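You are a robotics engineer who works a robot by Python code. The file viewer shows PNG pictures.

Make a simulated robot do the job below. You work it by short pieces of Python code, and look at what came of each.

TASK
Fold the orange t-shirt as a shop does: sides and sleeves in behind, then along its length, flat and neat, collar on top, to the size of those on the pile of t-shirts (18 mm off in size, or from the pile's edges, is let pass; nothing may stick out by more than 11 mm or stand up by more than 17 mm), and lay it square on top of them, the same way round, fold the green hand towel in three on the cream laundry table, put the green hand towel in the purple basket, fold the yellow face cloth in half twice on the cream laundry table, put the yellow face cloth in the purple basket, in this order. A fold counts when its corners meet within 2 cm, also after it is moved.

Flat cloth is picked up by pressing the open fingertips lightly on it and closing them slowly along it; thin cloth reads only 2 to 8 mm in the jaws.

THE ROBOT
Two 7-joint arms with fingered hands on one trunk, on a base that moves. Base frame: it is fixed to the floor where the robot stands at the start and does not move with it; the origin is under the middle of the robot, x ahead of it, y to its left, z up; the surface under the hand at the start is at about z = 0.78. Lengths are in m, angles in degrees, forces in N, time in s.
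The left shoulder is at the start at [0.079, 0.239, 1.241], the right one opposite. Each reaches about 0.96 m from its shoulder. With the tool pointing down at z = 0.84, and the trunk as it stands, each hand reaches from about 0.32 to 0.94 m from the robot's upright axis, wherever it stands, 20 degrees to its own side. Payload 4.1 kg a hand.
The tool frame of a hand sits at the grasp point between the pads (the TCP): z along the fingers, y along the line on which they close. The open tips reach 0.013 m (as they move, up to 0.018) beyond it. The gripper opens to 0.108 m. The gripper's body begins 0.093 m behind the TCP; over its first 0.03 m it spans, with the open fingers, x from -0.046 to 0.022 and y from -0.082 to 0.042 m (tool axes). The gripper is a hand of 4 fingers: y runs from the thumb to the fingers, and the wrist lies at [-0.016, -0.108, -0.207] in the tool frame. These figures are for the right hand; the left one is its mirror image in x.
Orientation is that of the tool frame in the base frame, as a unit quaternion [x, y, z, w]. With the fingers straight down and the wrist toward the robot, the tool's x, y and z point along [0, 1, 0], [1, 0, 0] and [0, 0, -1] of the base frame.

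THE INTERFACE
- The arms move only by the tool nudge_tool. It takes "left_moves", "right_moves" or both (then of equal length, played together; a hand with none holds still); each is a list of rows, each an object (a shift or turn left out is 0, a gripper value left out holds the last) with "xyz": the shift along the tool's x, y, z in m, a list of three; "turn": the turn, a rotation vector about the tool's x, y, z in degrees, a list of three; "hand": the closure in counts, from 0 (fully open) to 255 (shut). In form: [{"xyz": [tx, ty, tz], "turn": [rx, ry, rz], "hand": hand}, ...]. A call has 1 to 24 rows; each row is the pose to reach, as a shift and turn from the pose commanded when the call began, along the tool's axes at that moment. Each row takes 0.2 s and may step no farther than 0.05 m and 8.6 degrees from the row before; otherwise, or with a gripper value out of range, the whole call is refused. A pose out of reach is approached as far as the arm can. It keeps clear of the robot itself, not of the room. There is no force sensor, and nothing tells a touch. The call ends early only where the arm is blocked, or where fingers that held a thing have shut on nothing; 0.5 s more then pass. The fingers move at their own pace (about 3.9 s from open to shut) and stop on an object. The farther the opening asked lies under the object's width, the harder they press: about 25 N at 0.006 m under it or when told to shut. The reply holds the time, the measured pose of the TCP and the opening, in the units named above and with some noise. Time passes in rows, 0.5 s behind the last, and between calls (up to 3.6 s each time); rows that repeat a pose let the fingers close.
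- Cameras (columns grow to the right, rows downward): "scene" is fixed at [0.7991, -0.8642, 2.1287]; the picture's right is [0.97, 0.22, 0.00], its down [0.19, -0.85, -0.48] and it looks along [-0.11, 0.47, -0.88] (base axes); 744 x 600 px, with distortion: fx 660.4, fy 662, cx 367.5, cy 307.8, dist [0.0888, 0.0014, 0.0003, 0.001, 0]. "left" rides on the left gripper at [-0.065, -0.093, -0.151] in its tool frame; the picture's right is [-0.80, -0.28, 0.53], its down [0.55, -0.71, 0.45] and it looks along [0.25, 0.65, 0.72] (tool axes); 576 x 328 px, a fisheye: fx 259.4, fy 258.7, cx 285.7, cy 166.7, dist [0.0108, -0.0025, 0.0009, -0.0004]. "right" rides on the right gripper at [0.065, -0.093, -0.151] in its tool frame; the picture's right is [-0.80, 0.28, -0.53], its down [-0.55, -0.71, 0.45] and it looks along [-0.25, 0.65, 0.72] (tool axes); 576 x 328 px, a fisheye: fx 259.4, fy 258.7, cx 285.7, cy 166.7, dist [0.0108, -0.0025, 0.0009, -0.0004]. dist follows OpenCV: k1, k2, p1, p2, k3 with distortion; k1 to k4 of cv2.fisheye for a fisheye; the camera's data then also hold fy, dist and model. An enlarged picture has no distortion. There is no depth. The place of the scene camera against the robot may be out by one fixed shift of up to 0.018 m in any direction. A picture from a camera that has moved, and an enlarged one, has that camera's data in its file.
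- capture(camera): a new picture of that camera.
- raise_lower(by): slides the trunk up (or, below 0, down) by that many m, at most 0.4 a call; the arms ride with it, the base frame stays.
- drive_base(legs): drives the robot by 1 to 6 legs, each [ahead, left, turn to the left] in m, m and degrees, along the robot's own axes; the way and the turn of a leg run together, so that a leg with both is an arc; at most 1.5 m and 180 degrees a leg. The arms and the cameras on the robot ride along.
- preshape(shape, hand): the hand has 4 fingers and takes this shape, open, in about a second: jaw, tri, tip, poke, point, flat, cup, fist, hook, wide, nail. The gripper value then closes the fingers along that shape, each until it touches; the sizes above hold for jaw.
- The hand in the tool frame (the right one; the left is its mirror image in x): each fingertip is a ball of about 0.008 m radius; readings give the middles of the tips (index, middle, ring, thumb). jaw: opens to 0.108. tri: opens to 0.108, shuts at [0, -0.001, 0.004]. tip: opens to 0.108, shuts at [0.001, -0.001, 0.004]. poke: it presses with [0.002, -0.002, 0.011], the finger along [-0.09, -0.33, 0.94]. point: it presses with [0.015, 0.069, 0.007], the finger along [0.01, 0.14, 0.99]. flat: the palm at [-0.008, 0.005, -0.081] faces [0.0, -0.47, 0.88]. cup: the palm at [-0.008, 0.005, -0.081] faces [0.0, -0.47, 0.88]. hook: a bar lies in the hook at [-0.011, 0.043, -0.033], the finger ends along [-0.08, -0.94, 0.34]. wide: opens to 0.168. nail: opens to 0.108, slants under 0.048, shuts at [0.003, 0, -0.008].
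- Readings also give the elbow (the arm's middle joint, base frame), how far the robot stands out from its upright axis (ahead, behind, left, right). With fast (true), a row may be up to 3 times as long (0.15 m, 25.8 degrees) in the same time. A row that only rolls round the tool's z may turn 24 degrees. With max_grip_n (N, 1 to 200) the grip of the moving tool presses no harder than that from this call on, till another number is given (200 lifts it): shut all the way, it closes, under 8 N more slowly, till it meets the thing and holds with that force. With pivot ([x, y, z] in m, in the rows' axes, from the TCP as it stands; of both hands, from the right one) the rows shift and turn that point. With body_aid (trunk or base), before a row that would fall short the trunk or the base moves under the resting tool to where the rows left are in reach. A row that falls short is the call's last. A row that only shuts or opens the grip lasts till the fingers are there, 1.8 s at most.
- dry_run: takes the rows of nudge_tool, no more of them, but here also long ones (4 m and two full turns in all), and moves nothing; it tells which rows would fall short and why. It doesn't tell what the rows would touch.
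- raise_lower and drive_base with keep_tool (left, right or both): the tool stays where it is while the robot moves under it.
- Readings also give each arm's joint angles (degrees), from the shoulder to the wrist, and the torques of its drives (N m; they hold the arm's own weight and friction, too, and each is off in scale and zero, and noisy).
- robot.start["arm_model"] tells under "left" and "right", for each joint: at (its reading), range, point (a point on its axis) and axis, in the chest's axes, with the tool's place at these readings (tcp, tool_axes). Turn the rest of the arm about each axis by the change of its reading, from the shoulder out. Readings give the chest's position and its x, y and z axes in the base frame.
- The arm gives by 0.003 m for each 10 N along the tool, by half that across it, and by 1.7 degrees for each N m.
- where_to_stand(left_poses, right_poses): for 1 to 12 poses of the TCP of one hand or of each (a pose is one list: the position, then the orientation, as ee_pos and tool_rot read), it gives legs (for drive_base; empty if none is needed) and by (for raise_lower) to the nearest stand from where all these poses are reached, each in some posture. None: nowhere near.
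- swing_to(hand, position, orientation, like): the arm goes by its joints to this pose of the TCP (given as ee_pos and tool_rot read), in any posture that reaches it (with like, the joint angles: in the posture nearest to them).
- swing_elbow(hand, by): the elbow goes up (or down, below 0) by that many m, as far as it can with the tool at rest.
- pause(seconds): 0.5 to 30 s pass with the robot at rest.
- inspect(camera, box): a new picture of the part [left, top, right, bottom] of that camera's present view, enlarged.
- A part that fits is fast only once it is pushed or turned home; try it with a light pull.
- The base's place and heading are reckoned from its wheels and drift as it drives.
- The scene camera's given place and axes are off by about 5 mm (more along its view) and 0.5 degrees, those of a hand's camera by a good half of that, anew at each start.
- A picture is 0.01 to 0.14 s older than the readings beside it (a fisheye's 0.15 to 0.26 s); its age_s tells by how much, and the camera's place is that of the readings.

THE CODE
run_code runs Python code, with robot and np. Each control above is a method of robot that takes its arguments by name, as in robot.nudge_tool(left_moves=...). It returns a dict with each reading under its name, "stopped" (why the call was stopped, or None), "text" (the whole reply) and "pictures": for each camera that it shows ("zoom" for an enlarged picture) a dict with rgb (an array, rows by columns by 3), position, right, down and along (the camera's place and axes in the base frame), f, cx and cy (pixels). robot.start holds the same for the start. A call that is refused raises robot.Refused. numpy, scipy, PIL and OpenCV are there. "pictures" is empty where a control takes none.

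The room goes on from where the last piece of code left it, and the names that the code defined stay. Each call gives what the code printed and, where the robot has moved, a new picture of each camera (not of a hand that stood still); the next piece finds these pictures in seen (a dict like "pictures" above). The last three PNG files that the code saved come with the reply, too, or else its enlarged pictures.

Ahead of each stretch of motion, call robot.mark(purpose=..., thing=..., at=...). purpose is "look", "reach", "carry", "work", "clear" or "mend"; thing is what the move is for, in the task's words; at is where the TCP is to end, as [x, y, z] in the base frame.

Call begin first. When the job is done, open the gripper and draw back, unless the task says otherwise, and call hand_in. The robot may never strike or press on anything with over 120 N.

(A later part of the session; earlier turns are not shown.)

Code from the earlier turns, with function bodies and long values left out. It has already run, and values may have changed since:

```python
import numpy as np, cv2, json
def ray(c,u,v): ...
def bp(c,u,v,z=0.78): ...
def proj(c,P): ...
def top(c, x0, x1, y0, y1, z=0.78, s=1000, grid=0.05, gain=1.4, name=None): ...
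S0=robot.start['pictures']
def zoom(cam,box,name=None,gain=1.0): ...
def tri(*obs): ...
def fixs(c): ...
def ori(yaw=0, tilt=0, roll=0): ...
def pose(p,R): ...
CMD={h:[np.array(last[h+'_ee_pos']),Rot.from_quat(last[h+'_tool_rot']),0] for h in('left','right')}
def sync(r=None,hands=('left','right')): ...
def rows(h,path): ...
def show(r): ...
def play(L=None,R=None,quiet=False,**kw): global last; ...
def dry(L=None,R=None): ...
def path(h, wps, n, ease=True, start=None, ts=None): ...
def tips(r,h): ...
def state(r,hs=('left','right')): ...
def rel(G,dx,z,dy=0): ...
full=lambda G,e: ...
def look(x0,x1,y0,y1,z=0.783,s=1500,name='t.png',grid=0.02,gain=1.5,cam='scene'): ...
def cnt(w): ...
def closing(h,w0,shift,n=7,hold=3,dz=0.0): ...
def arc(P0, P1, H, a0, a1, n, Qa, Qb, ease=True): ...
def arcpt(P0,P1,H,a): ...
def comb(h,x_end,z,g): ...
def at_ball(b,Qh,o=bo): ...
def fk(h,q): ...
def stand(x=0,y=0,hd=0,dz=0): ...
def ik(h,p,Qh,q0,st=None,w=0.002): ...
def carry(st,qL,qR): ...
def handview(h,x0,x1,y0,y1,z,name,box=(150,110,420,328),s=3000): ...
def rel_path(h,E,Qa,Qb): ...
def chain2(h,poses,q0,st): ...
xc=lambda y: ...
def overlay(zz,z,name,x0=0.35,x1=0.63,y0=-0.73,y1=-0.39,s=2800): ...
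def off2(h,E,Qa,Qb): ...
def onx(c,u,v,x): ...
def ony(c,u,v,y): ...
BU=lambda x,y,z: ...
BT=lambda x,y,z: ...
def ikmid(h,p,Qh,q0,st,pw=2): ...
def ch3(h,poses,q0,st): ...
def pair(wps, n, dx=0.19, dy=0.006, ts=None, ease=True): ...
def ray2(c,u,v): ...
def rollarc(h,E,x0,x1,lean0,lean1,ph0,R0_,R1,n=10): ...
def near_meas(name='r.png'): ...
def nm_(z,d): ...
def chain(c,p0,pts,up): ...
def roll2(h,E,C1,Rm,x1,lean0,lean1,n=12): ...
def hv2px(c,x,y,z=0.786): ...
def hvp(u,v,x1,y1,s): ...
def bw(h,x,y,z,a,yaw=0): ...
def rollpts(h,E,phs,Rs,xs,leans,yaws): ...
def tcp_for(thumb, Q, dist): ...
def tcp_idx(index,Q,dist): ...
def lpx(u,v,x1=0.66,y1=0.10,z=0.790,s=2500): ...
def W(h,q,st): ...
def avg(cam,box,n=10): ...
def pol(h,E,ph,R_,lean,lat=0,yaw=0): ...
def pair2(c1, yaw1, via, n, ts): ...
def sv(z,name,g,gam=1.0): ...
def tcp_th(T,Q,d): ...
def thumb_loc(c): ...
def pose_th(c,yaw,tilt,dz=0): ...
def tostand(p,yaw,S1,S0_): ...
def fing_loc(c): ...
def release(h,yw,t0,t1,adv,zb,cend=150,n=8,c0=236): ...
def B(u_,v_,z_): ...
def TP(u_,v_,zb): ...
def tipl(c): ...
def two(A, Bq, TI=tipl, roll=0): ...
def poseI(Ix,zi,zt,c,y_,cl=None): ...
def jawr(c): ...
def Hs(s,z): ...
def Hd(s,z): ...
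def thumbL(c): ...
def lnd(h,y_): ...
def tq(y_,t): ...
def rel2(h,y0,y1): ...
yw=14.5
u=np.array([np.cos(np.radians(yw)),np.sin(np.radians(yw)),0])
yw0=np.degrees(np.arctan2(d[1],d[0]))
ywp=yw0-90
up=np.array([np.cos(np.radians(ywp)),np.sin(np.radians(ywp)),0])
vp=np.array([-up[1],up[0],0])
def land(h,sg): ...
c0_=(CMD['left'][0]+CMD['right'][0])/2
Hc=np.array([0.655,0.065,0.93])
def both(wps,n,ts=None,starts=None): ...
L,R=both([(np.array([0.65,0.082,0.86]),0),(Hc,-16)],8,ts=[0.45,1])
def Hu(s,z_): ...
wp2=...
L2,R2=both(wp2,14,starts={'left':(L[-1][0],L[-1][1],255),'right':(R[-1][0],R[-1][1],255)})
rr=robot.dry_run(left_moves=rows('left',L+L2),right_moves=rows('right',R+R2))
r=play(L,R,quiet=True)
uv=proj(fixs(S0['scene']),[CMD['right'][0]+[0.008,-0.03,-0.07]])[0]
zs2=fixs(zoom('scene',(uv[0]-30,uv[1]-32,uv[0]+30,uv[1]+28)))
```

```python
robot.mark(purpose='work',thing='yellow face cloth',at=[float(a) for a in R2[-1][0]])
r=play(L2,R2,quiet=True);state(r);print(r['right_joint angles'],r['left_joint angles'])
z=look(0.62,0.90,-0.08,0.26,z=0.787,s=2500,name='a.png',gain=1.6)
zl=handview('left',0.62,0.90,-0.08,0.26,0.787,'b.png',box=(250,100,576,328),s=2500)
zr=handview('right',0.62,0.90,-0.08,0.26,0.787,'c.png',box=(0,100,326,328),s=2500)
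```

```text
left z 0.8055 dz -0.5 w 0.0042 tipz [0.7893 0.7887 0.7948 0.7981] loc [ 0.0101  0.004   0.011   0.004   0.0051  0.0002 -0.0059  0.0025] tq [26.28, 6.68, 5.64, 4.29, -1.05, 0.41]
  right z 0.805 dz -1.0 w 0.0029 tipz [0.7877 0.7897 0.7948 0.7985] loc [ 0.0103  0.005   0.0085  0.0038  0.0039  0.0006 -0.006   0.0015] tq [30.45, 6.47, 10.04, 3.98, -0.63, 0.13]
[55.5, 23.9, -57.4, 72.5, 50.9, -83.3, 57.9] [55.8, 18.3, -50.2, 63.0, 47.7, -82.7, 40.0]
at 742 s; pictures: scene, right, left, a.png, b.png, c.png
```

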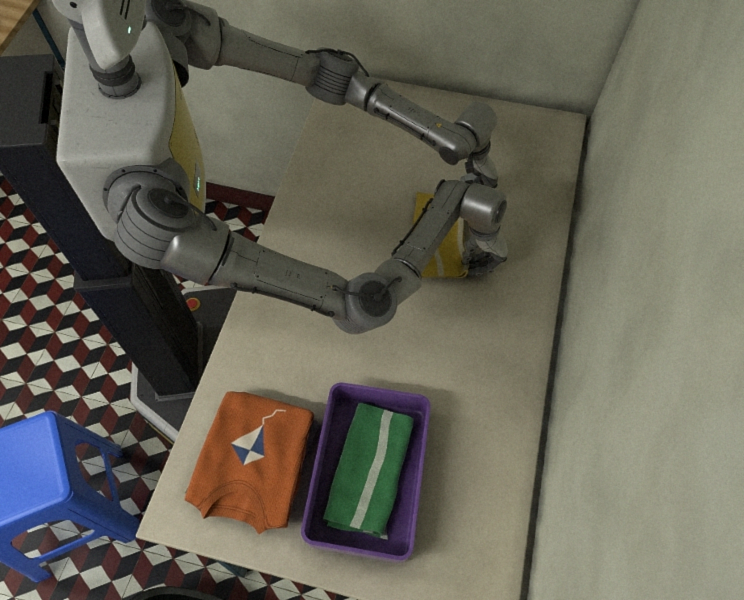

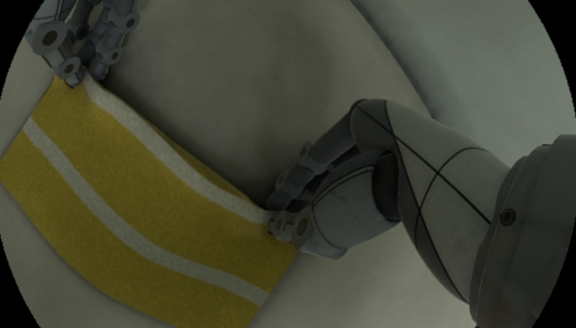

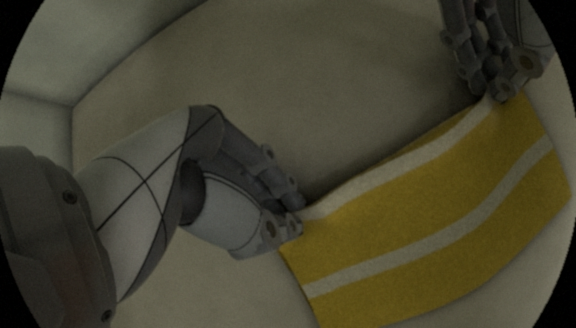

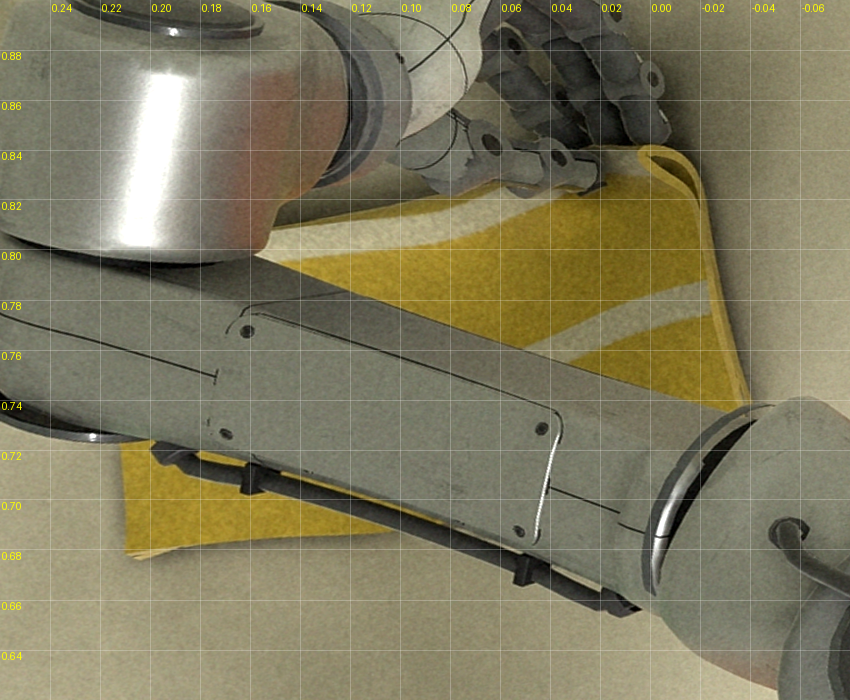

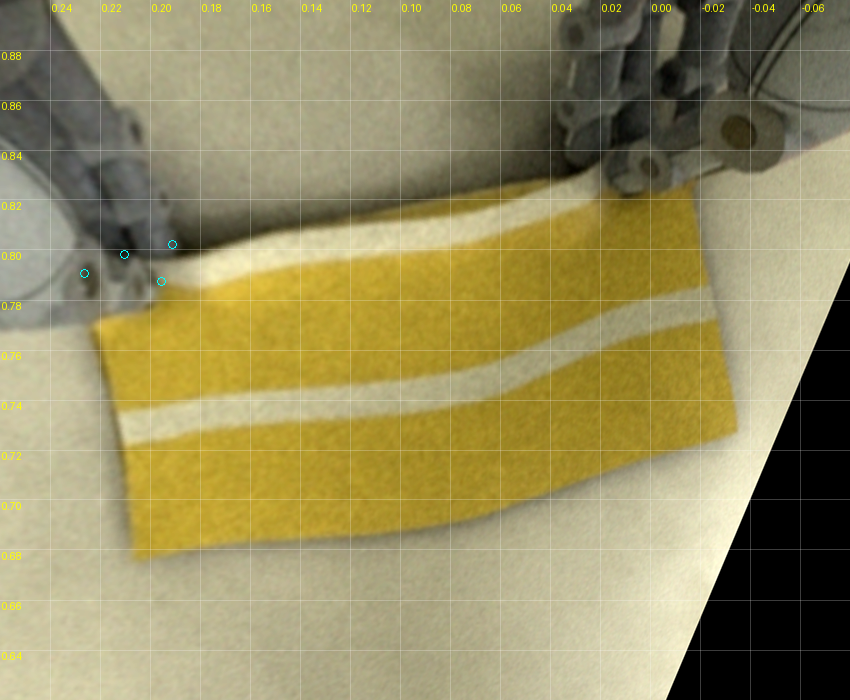

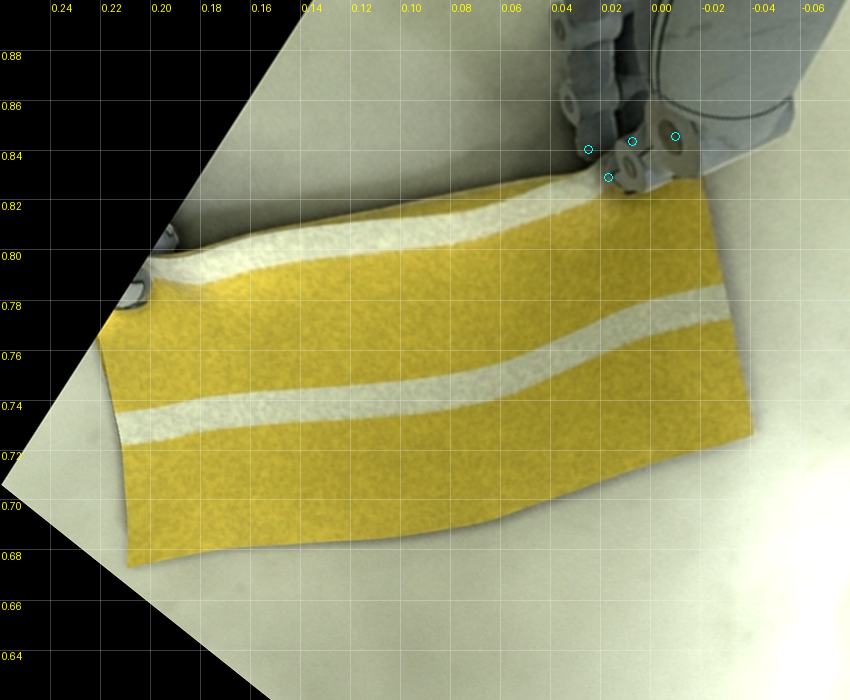

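```python
def rel_t(h,yw_,t0,t1,adv,zb,cend=150,n=8,c0=238):
    TL=thumbL if h=='left' else thumb_loc
    p=CMD[h][0].copy();Q0=CMD[h][1];uu=np.array([np.cos(np.radians(yw_)),np.sin(np.radians(yw_)),0])
    b0=p+Q0.apply(TL(c0));out=[]
    for i in range(1,n+1):
        f=i/n;c=c0+(cend-c0)*f;Q=ori(yw_,t0+(t1-t0)*min(1,f*1.3))
        cl=c0+(cend-c0)*max(0,(i-0.5)/n)
        b=b0+adv*f*uu;b[2]=b0[2]+(zb+0.008-b0[2])*f
        q=b-Q.apply(TL(cl));fz=(q+Q.apply(fing_loc(cl)))[2]-0.008
        if fz<0.785:q[2]+=0.785-fz
        out.append((q,Q,c))
    return out
L=rel_t('left',yw,-28,-4,0.004,0.794);R=rel_t('right',yw,-28,-4,0.004,0.794)
for P in(L,R):
    p,Q,_=P[-1];P+=[(p+[0,0,0.003]+0.003*u,Q,None),(p+[0,0,0.018]+0.004*u,Q,None),(p+[0,0,0.05]+0.002*u,ori(yw,-1),None)]
robot.mark(purpose='clear',thing='yellow face cloth',at=[float(a) for a in R[-1][0]])
r=play(L,R,quiet=True);state(r);print(r['right_joint angles'],r['left_joint angles'])
z=look(0.62,0.90,-0.08,0.26,z=0.787,s=2500,name='a.png',gain=1.6)
zl=handview('left',0.62,0.90,-0.08,0.26,0.787,'b.png',box=(250,100,576,328),s=2500)
zr=handview('right',0.62,0.90,-0.08,0.26,0.787,'c.png',box=(0,100,326,328),s=2500)
```

```text
left z 0.8522 dz -0.4 w 0.0426 tipz [0.8391 0.8403 0.8436 0.8419] loc [ 0.0298  0.0047  0.0292  0.0034  0.03    0.     -0.0312  0.0027] tq [24.31, 5.22, 7.13, 4.27, -1.25, 0.64]
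  right z 0.8526 dz 0.0 w 0.0422 tipz [0.8404 0.84   0.8439 0.8421] loc [ 0.0287  0.0037  0.0303  0.0042  0.0297  0.0004 -0.0302  0.003 ] tq [28.27, 6.37, 11.19, 4.01, -0.79, 0.03]
[50.1, 29.9, -60.7, 91.7, 23.4, -78.3, 72.7] [46.9, 25.6, -51.1, 86.4, 23.6, -72.7, 53.6]
at 745 s; pictures: scene, right, left, a.png, b.png, c.png
```

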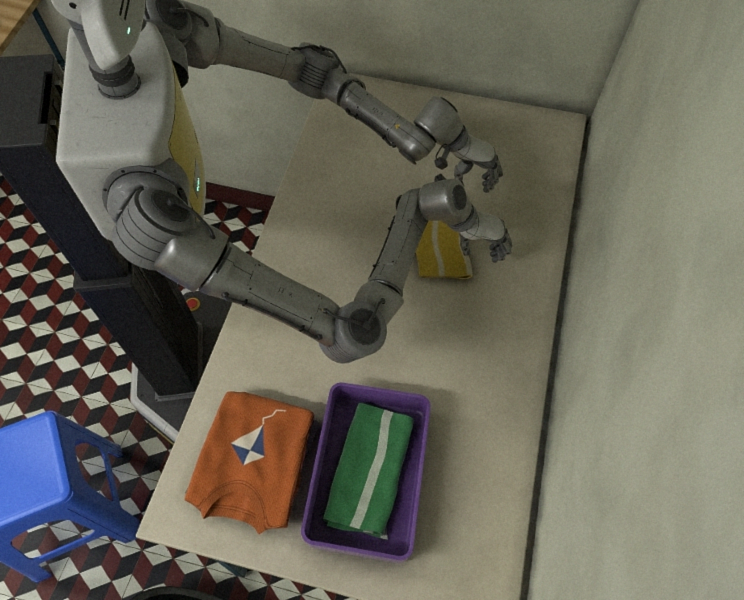

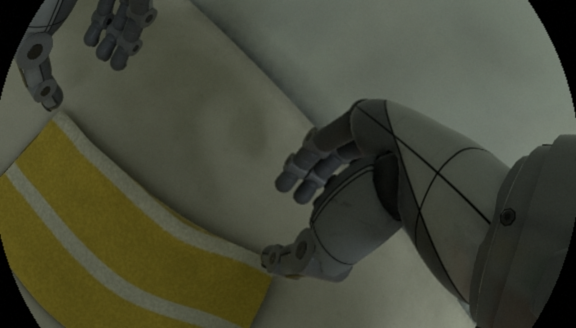

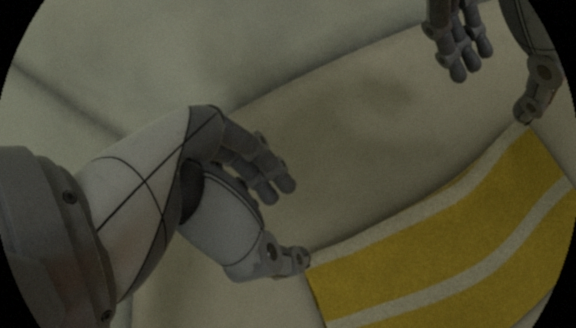

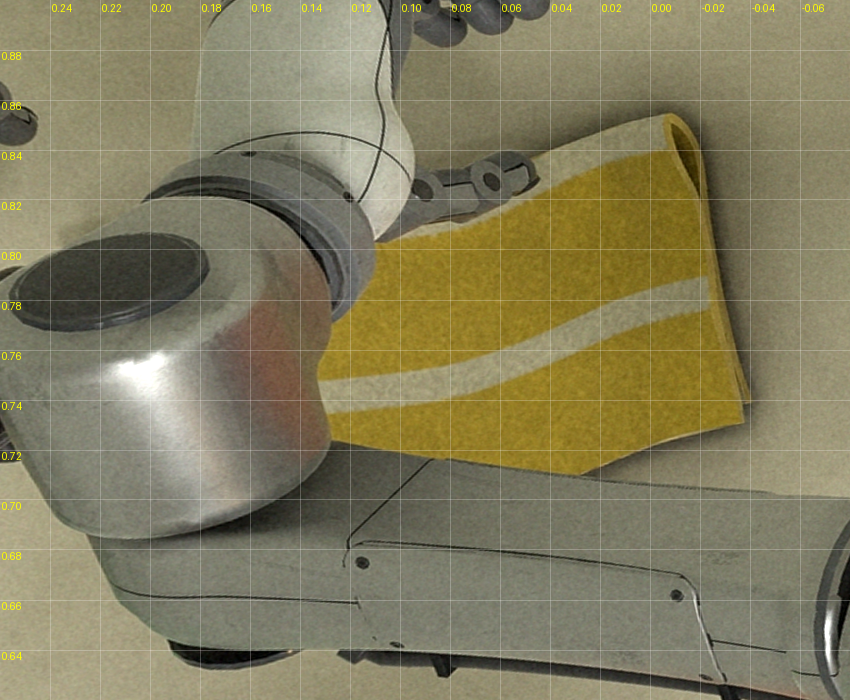

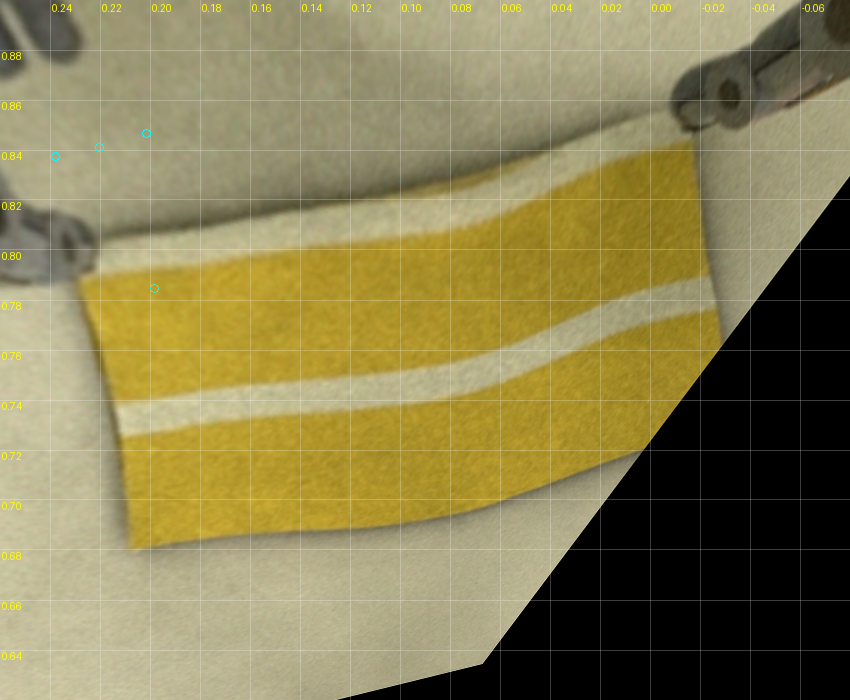

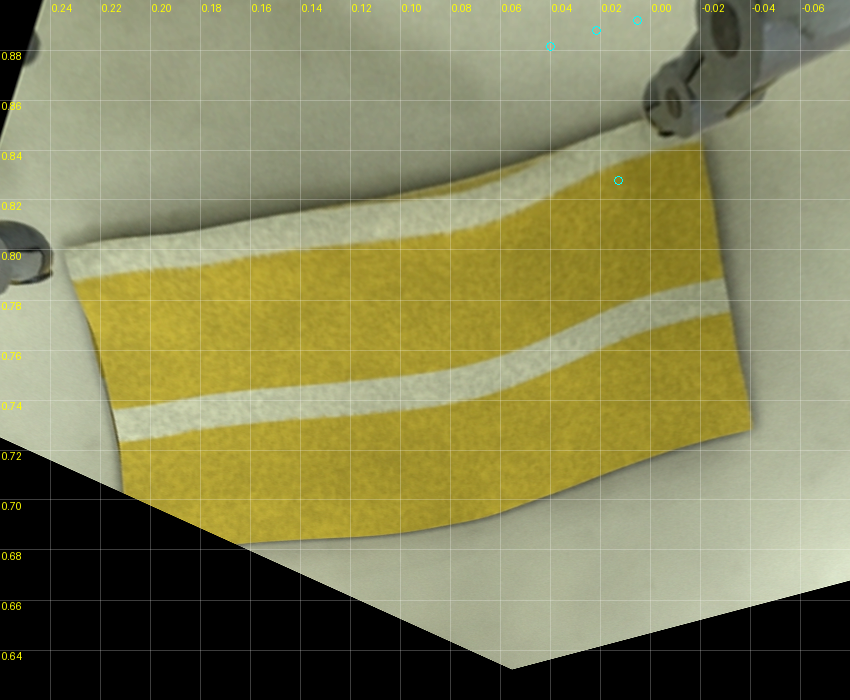

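```python
yw2=102.0;u2=np.array([np.cos(np.radians(yw2)),np.sin(np.radians(yw2)),0]);v2=np.array([u2[1],-u2[0],0])
mF=np.array([0.693,0.083,0]);mT=np.array([0.822,0.109,0])
gL=mF+0.022*v2-0.004*u2;gR=mT-0.0235*v2-0.002*u2;gL[2]=0.7960;gR[2]=0.7960
print(gL,gR,(gR-gL)@v2,(gR-gL)@u2)
def QLf(t): return ori(yw2-180,1.8+t,2.5)     # t: lean of the pleat toward +u2
def QRf(t): return ori(yw2,1.6-t,2.5)
print(QLf(0).apply([0,0,-0.1])@v2,QRf(0).apply([0,0,-0.1])@v2)
L=path('left',[(np.array([0.735,0.225,0.868]),ori(-32,2),None),(np.array([0.695,0.17,0.862]),ori(-68,2,2),None),(gL+[0,0,0.045],QLf(0),136)],16,ts=[0.42,0.75,1])
R=path('right',[(np.array([0.845,-0.005,0.868]),ori(57,2),None),(np.array([0.822,0.03,0.862]),ori(92,2,2),None),(gR+[0,0,0.045],QRf(0),None)],16,ts=[0.42,0.75,1])
sh=-0.17*u2+np.array([-0.03,0,0])
Lx=[(gL,QLf(0),None),(gL+[0,0,0.13],QLf(0),None),(gL+sh+[0,0,0.13],QLf(15),None),(gL+sh+0.07*u2+[0,0,0.07],QLf(30),None),(gL+sh+0.15*u2+[0,0,0.014],QLf(30),None)]
Rx=[(gR,QRf(0),None),(gR+[0,0,0.13],QRf(0),None),(gR+sh+[0,0,0.13],QRf(15),None),(gR+sh+0.07*u2+[0,0,0.07],QRf(30),None),(gR+sh+0.15*u2+[0,0,0.014],QRf(30),None)]
rr=robot.dry_run(left_moves=rows('left',L+Lx),right_moves=rows('right',R+Rx));print(rr['text'])
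```

```text
[0.7154 0.0837 0.796 ] [0.7994 0.1022 0.796 ] 0.08608674445592263 0.0006112295035880024
-0.004359786383078745 0.004360238082225329
WARN step left 0.021629312781815308 8.508761345471056
every row is in reach
left fingertips at the last pose, as now bent (base frame): [[0.686, 0.037, 0.822], [0.705, 0.04, 0.823], [0.722, 0.046, 0.827], [0.688, 0.09, 0.791]]
right fingertips at the last pose, as now bent (base frame): [[0.76, 0.104, 0.792], [0.778, 0.109, 0.791], [0.794, 0.115, 0.794], [0.782, 0.057, 0.821]]
at 745 s; pictures: scene
```

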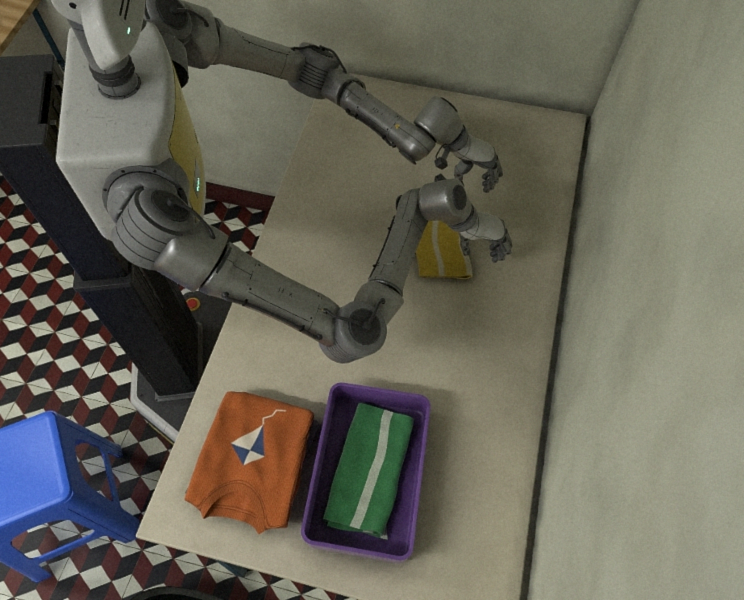

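```python
L=path('left',[(np.array([0.735,0.225,0.868]),ori(-32,2),None),(np.array([0.695,0.17,0.862]),ori(-68,2,2),None),(gL+[0,0,0.045],QLf(0),136)],18,ts=[0.42,0.75,1])
R=path('right',[(np.array([0.845,-0.005,0.868]),ori(57,2),None),(np.array([0.822,0.03,0.862]),ori(92,2,2),None),(gR+[0,0,0.045],QRf(0),None)],18,ts=[0.42,0.75,1])
robot.mark(purpose='reach',thing='yellow face cloth',at=[float(a) for a in gR])
r=play(L,R,quiet=True);state(r);print(r['right_joint angles'],r['left_joint angles'],r['right_elbow'],r['left_elbow'])
for h in CMD:print(h,np.array(r[h+'_ee_pos'])-CMD[h][0]);print(tips(r,h))
z=look(0.62,0.90,-0.08,0.26,z=0.787,s=2500,name='a.png',gain=1.6)
zl=handview('left',0.62,0.90,-0.08,0.26,0.787,'b.png',box=(200,0,576,328),s=2500)
zr=handview('right',0.62,0.90,-0.08,0.26,0.787,'c.png',box=(0,0,400,328),s=2500)
```

```text
left z 0.8407 dz -0.3 w 0.0486 tipz [0.829  0.8306 0.8344 0.8279] loc [ 0.0321  0.0045  0.0338  0.0037  0.033   0.0007 -0.0324  0.0038] tq [23.29, 7.39, 8.59, 2.93, -0.31, 0.72]
  right z 0.8402 dz -0.8 w 0.0422 tipz [0.8298 0.8284 0.8314 0.8282] loc [ 0.0287  0.0037  0.0303  0.0042  0.0297  0.0004 -0.0302  0.003 ] tq [31.48, 6.36, 12.22, 1.95, 0.02, 0.51]
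[64.3, 29.8, -67.9, 75.0, 94.4, -50.9, -35.2] [53.4, 34.9, -60.0, 95.4, 84.8, -58.7, -40.4] [0.675, -0.296, 1.121] [0.394, 0.366, 1.075]
left [-0.0003  0.0021 -0.0003]
[[0.7138 0.0526 0.837 ]
 [0.7316 0.0547 0.8386]
 [0.7499 0.0595 0.8424]
 [0.7121 0.1181 0.8359]]
right [ 0.0012  0.0003 -0.0008]
[[0.7852 0.1287 0.8378]
 [0.804  0.1343 0.8364]
 [0.8208 0.1371 0.8394]
 [0.8099 0.0737 0.8362]]
at 750 s; pictures: scene, right, left, a.png, b.png, c.png
```

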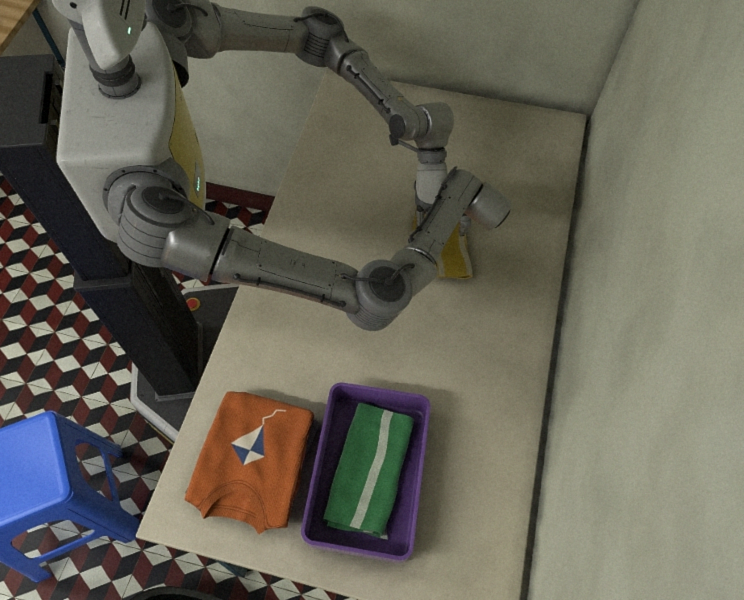

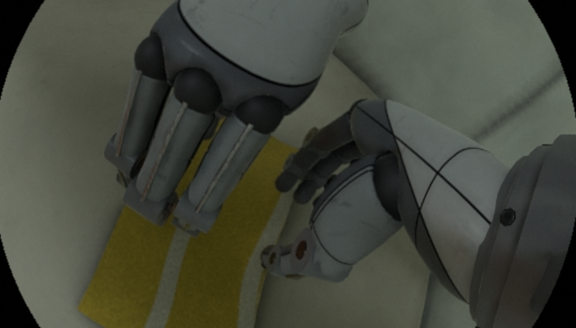

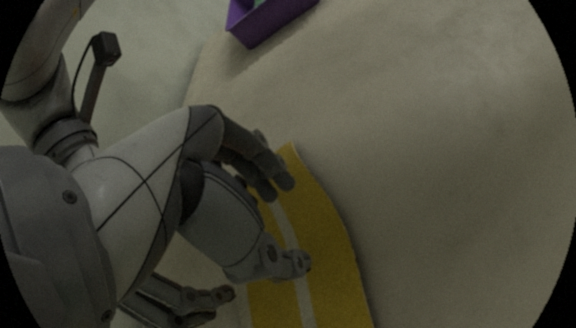

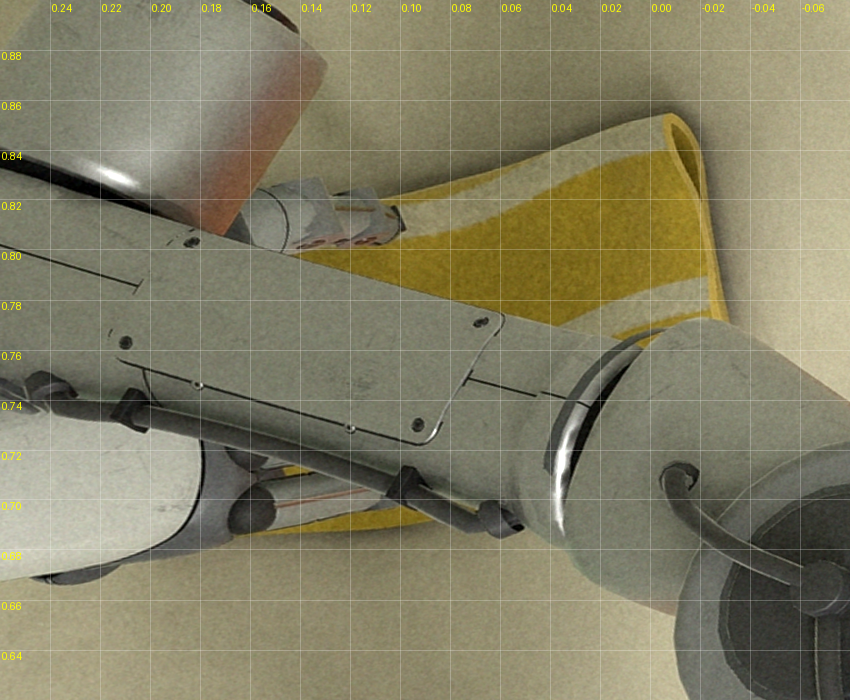

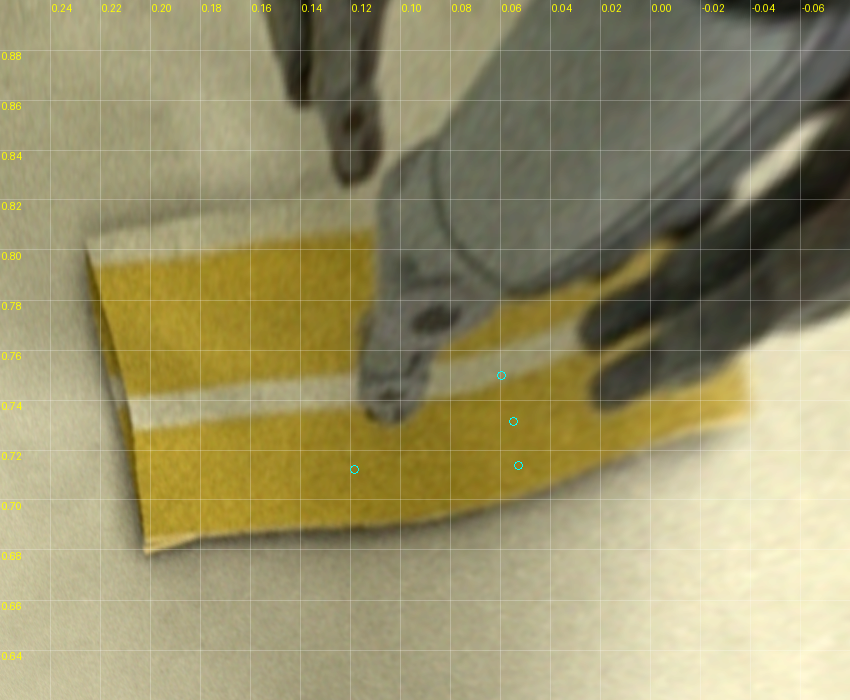

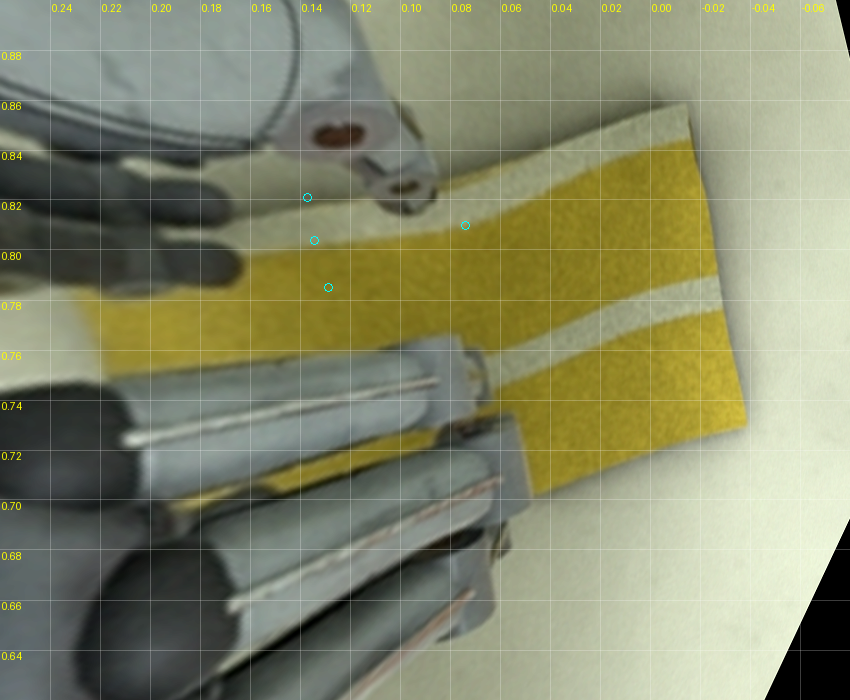

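```python
L=[(gL+[0,0,dz],QLf(0),None) for dz in(0.028,0.013,0.004,0.0)]
R=[(gR+[0,0,dz],QRf(0),None) for dz in(0.028,0.013,0.004,0.0)]
r=play(L,R,quiet=True);state(r)
for h in CMD:print(h,np.array(r[h+'_ee_pos'])-CMD[h][0]);print(tips(r,h))
```

```text
left z 0.7985 dz 2.5 w 0.0493 tipz [0.7867 0.7881 0.7923 0.7858] loc [ 0.0321  0.0045  0.032   0.004   0.033   0.0007 -0.0324  0.0038] tq [20.89, 6.07, 6.04, 2.36, -0.41, 0.32]
  right z 0.7987 dz 2.7 w 0.0435 tipz [0.7882 0.7879 0.79   0.7869] loc [ 0.0287  0.0037  0.0288  0.0032  0.0297  0.0004 -0.0296  0.0029] tq [27.42, 5.25, 8.16, 1.43, -0.11, 0.14]
left [0.0003 0.0015 0.0025]
[[0.7145 0.052  0.7947]
 [0.7323 0.0559 0.7961]
 [0.7506 0.059  0.8003]
 [0.7126 0.1175 0.7938]]
right [0.0014 0.0005 0.0027]
[[0.7854 0.1289 0.7962]
 [0.8046 0.133  0.7959]
 [0.821  0.1373 0.798 ]
 [0.8084 0.0741 0.7949]]
at 751 s; pictures: scene, right, left
```

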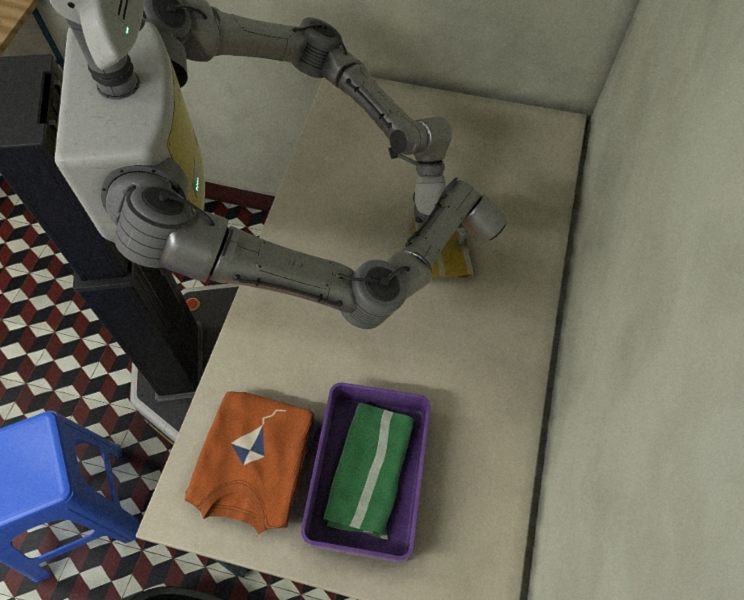

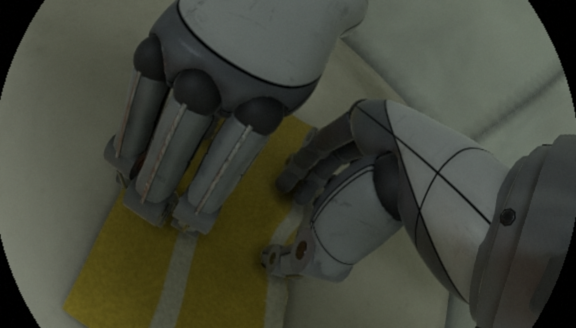

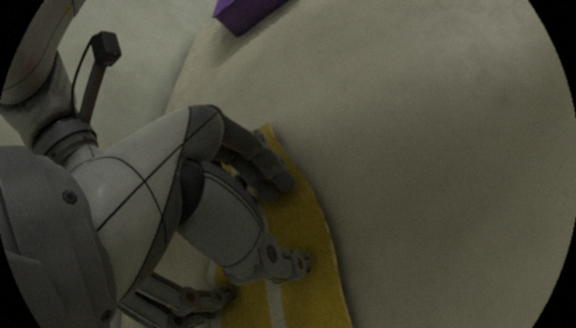

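```python
robot.mark(purpose='work',thing='yellow face cloth',at=[float(a) for a in gR])
fs=[0.0,0.12,0.25,0.38,0.51,0.64,0.77,0.9,1.05,1.3,1.3,1.3]
L=[(gL+[0,0,-0.0004],QLf(-0.7),min(255,136+f*(236-136))) for f in fs]
R=[(gR+[0,0,-0.0004],QRf(0.9),min(255,150+f*(236-150))) for f in fs]
r=play(L,R,quiet=True,max_grip_n=14);state(r)
for h in CMD:print(tips(r,h))
zl=zoom('left',(230,100,440,328));sv(zl,'a.png',2.6,0.8)
zr=zoom('right',(60,100,320,328));sv(zr,'b.png',2.6,0.8)
```

```text
left z 0.7978 dz 2.2 w 0.0128 tipz [0.7857 0.7879 0.79   0.7884] loc [ 0.0127  0.004   0.013   0.0027  0.0101  0.0015 -0.0087  0.0011] tq [20.29, 6.95, 5.82, 2.38, -0.26, -0.1]
  right z 0.7974 dz 1.8 w 0.0138 tipz [0.7876 0.7855 0.7885 0.7883] loc [ 0.0125  0.0023  0.015   0.0037  0.0099 -0.0001 -0.0073  0.0011] tq [26.78, 6.72, 7.82, 1.12, -0.29, -0.32]
[[0.711  0.071  0.7937]
 [0.7273 0.0742 0.7959]
 [0.7454 0.0811 0.798 ]
 [0.7126 0.0933 0.7964]]
[[0.7888 0.1141 0.7956]
 [0.806  0.1203 0.7935]
 [0.8247 0.1189 0.7965]
 [0.7994 0.0961 0.7963]]
at 754 s; pictures: scene, right, left, a.png, b.png
```

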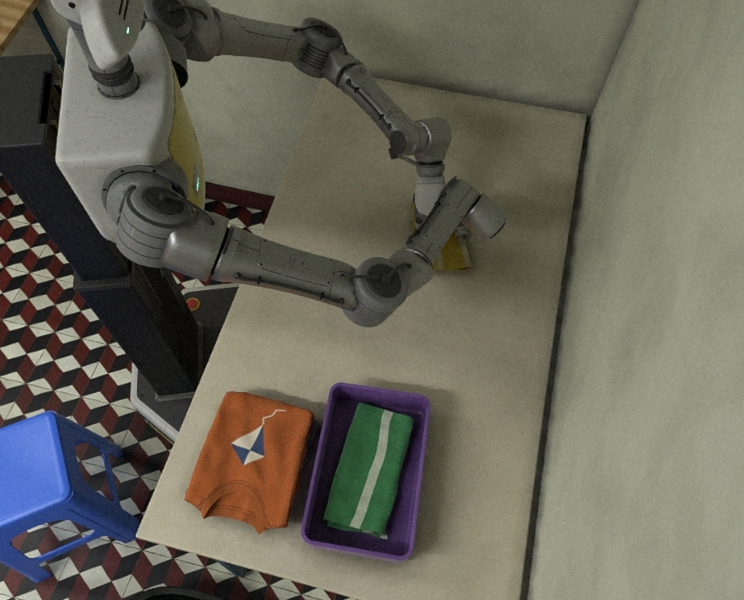

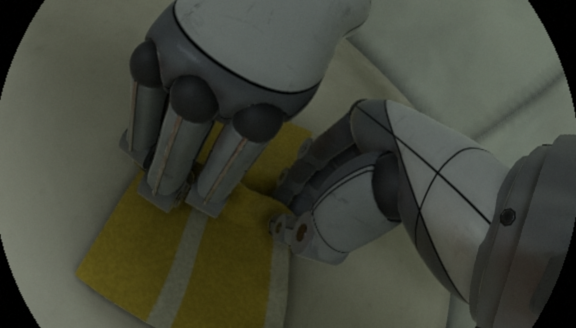

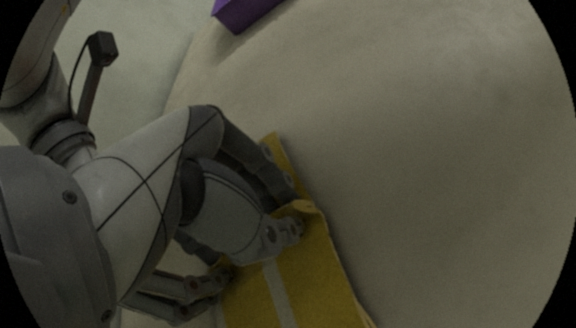

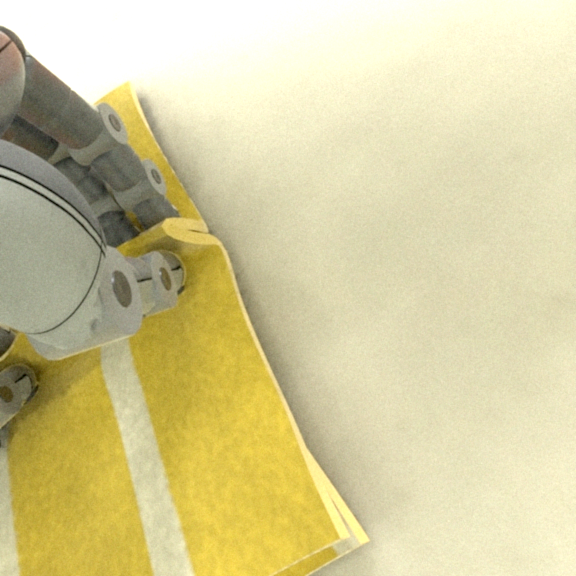

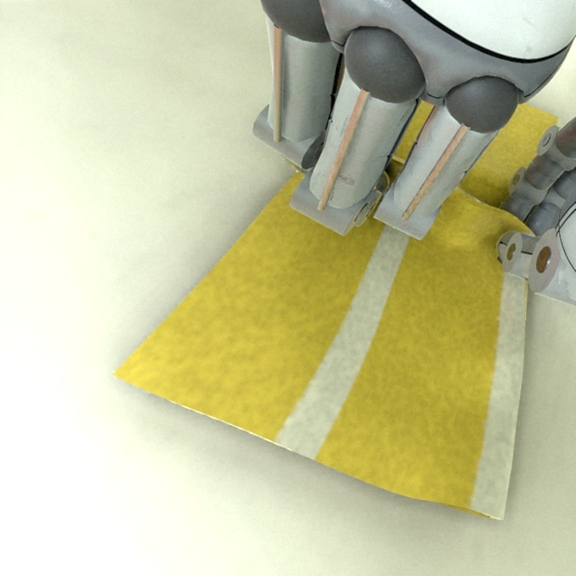

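```python
cL=np.array([0.718,0.084,0]);cR=np.array([0.798,0.106,0])
print('leftend',[round(float((bp(zl,*p,z=z_)-cL)@u2),4) for p,z_ in(((340,538),0.787),((369,541),0.784))],'rightend',round(float((bp(zr,113,375,z=0.787)-cL)@u2),4),round(float((bp(zr,503,518,z=0.792)-cR)@u2),4))
sh=-0.17*u2+np.array([-0.03,0,0])
def pr(h,d_,t,dz2=0):
    g=gL if h=='left' else gR
    return (g+np.array(d_)+([0,0,0.002*dz2] if h=='right' else [0,0,0]),QLf(t) if h=='left' else QRf(t),None)
wp=[([0,0,0.05],0,0.5),(np.array([0,0,0.115])+0.05*sh,0,1),(np.array([0,0,0.134])+0.45*sh,3,1),(np.array([0,0,0.134])+sh,8,1)]
L=path('left',[pr('left',*w) for w in wp],16,ts=[0.22,0.45,0.7,1]);R=path('right',[pr('right',*w) for w in wp],16,ts=[0.22,0.45,0.7,1])
robot.mark(purpose='work',thing='yellow face cloth',at=[float(a) for a in R[-1][0]])
r=play(L,R,quiet=True);state(r);print(r['right_joint angles'],r['left_joint angles'])
zl=zoom('left',(260,160,400,300));sv(zl,'a.png',2.2,0.8)
zr=zoom('right',(130,150,300,320));sv(zr,'b.png',2.2,0.8)
uv=proj(fixs(S0['scene']),[(CMD['right'][0]+CMD['left'][0])/2+[0,0,-0.06]])[0]
zs=fixs(zoom('scene',(uv[0]-50,uv[1]-45,uv[0]+50,uv[1]+45)));sv(zs,'c.png',1.7)
```

```text
leftend [0.0942, 0.0966] rightend -0.0999 -0.1042
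  left z 0.9303 dz 0.3 w 0.0083 tipz [0.9203 0.9205 0.9241 0.9192] loc [ 0.012   0.0037  0.0105  0.004   0.0082  0.0007 -0.0068  0.002 ] tq [23.22, 3.88, 8.63, 3.77, -0.26, 0.92]
  right z 0.9317 dz -0.3 w 0.007 tipz [0.9191 0.9185 0.9226 0.9227] loc [ 0.0108  0.0037  0.0114  0.0035  0.0057 -0.0007 -0.0057  0.0018] tq [29.76, 9.57, 13.54, 0.32, -0.4, 0.62]
[65.7, 54.0, -66.5, 99.0, 97.9, -60.1, -29.4] [59.7, 23.2, -59.8, 100.7, 77.9, -56.4, -21.4]
at 759 s; pictures: scene, right, left, a.png, b.png, c.png
```

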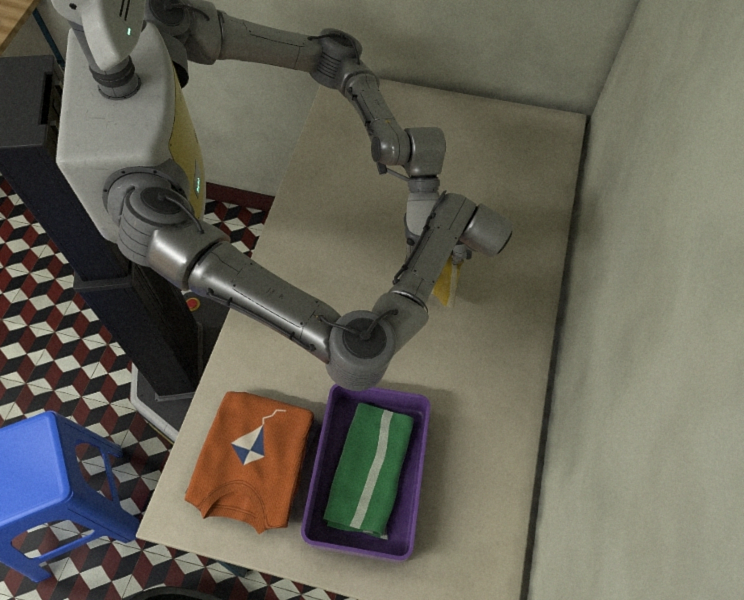

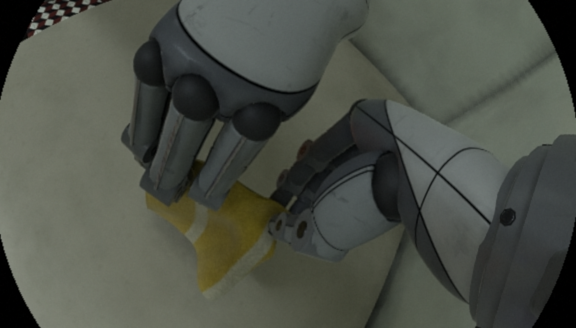

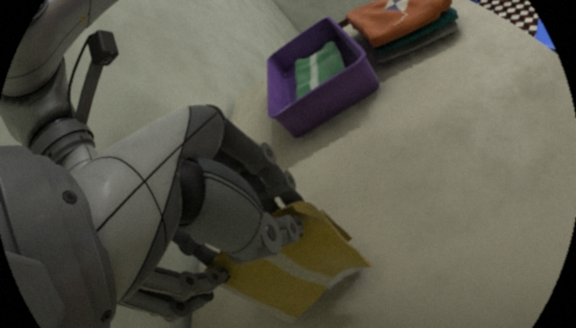

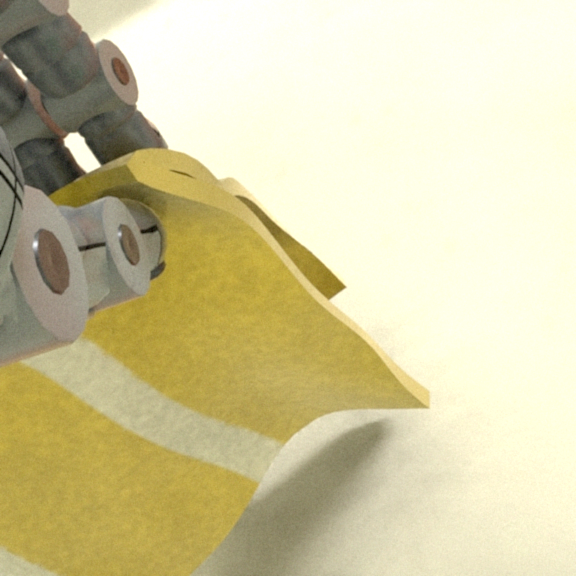

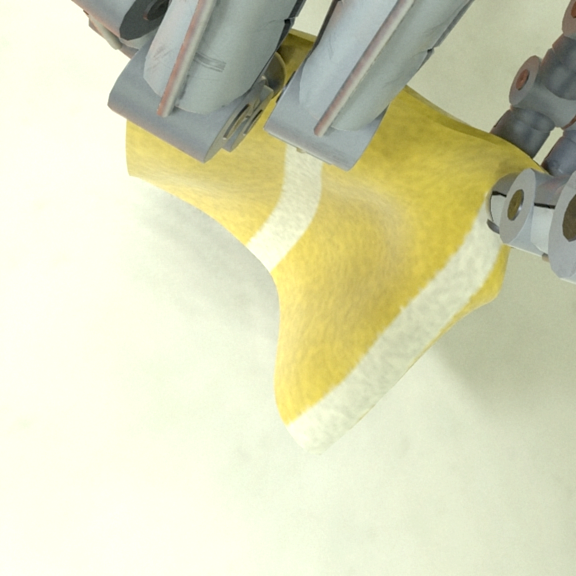

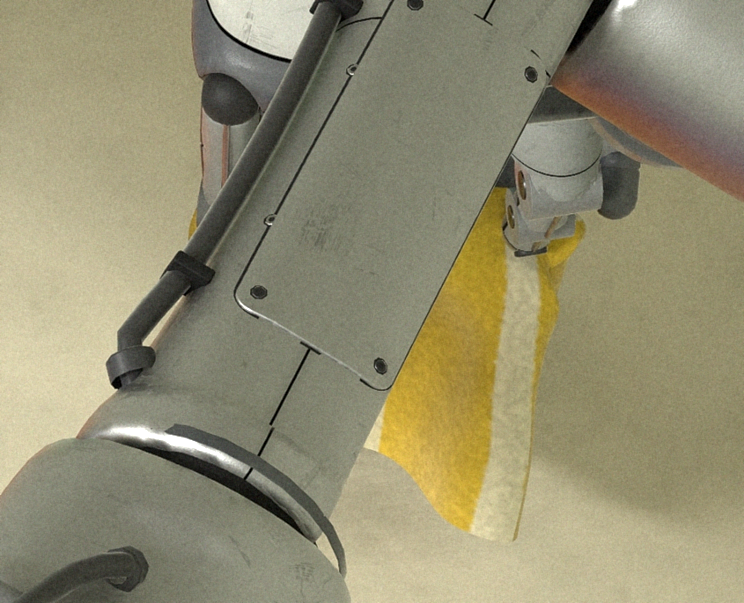

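```python
PL=CMD['left'][0].copy();PR=CMD['right'][0].copy()
def rel(p,P):return np.round([(p-P)@u2,(p-P)@v2,p[2]],4)
def sph(c,px,C,rad):
    o,d=ray(c,*px);b=d@(o-C);q=b*b-((o-C)@(o-C)-rad**2)
    return o+d*(-b+np.sqrt(max(q,0)))
Cf=PL-0.022*v2+[0,0,-0.003]
for rad in(0.10,0.11):
    print(rad,'lead free',rel(sph(zl,(428,400),Cf,rad),PL),'trail free',rel(sph(zl,(345,287),Cf,rad),PL),rel(sph(zr,(128,176),Cf,rad),PL))
p,e=tri((zl,345,287),(zr,128,176));print('trail free',rel(p,PL),e)
p,e=tri((zr,318,452),(zs,510,540));print('trail tube',rel(p,PR),e)
p,e=tri((zr,262,258),(zs,372,449));print('trail stripe',rel(p,PR),e)
Ct=PR+0.022*v2+[0,0,-0.003]
for rad in(0.10,0.11):print('lead tube',rel(sph(seen['left'],(291,319),Ct,rad),PR),'lead stripe',rel(sph(zl,(268,462),(Cf+Ct)/2,rad),PL))
```

```text
0.1 lead free [ 0.021  -0.0192  0.8293] trail free [-0.0166 -0.0122  0.8289] [-0.0247 -0.0124  0.8306]
0.11 lead free [ 0.0164 -0.0167  0.8184] trail free [-0.0218 -0.0099  0.8199] [-0.0226 -0.0141  0.8196]
trail free [-0.022  -0.012   0.8214] [0.002 0.002]
trail tube [-0.0741  0.0008  0.8434] [0.0006 0.0006]
trail stripe [-0.0281 -0.0432  0.8236] [0.0022 0.0022]
lead tube [ 0.0416 -0.0151  0.846 ] lead stripe [0.0168 0.0263 0.8308]
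lead tube [ 0.0351 -0.0031  0.8278] lead stripe [0.0116 0.0312 0.8192]
at 759 s; pictures: none, as the robot has not moved
```

```python
def ld(h,s,z_,t):
    P=PL if h=='left' else PR
    p=P+s*u2;p[2]=z_+(0.002 if h=='right' else 0)
    return (p,QLf(t) if h=='left' else QRf(t),None)
w1=[(0.006,0.912,24),(0.022,0.893,33),(0.058,0.877,36),(0.10,0.853,36)]
w2=[(0.135,0.828,34),(0.162,0.811,32)]
L=path('left',[ld('left',*w) for w in w1],13,ts=[0.27,0.48,0.73,1]);R=path('right',[ld('right',*w) for w in w1],13,ts=[0.27,0.48,0.73,1])
rr=robot.dry_run(left_moves=rows('left',L+[ld('left',*w) for w in w2]),right_moves=rows('right',R+[ld('right',*w) for w in w2]));print(rr['text'])
if 'every row' in rr['text']:
    robot.mark(purpose='work',thing='yellow face cloth',at=[float(a) for a in ld('right',*w2[-1])[0]])
    r=play(L,R,quiet=True);state(r);print(r['right_joint angles'],r['left_joint angles'])
    zl=zoom('left',(250,120,420,290));sv(zl,'a.png',2.2,0.8)
    zr=zoom('right',(110,150,300,328));sv(zr,'b.png',2.2,0.8)
    z=look(0.62,0.88,-0.14,0.10,z=0.79,s=3200,name='c.png',gain=1.6)
```

```text
every row is in reach
left fingertips at the last pose, as now bent (base frame): [[0.681, 0.063, 0.814], [0.699, 0.068, 0.814], [0.716, 0.076, 0.816], [0.685, 0.082, 0.805]]
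right fingertips at the last pose, as now bent (base frame): [[0.762, 0.101, 0.803], [0.779, 0.104, 0.803], [0.797, 0.106, 0.808], [0.771, 0.089, 0.814]]
  left z 0.8533 dz 0.3 w 0.0054 tipz [0.8486 0.8497 0.8497 0.8395] loc [ 0.0118  0.0045  0.0112  0.0036  0.0068  0.0012 -0.0068  0.002 ] tq [21.16, 5.04, 6.23, 5.54, 0.89, -0.01]
  right z 0.854 dz -1.0 w 0.0061 tipz [0.8372 0.8362 0.8423 0.8482] loc [ 0.0108  0.0037  0.0103  0.0043  0.0051 -0.0003 -0.0071  0.0022] tq [32.47, 7.43, 11.91, -0.09, -0.64, 0.09]
[75.2, 26.4, -82.3, 78.3, 84.0, -74.2, -15.9] [37.7, 28.3, -41.3, 89.4, 111.0, -55.2, -71.0]
at 763 s; pictures: scene, right, left, a.png, b.png, c.png
```

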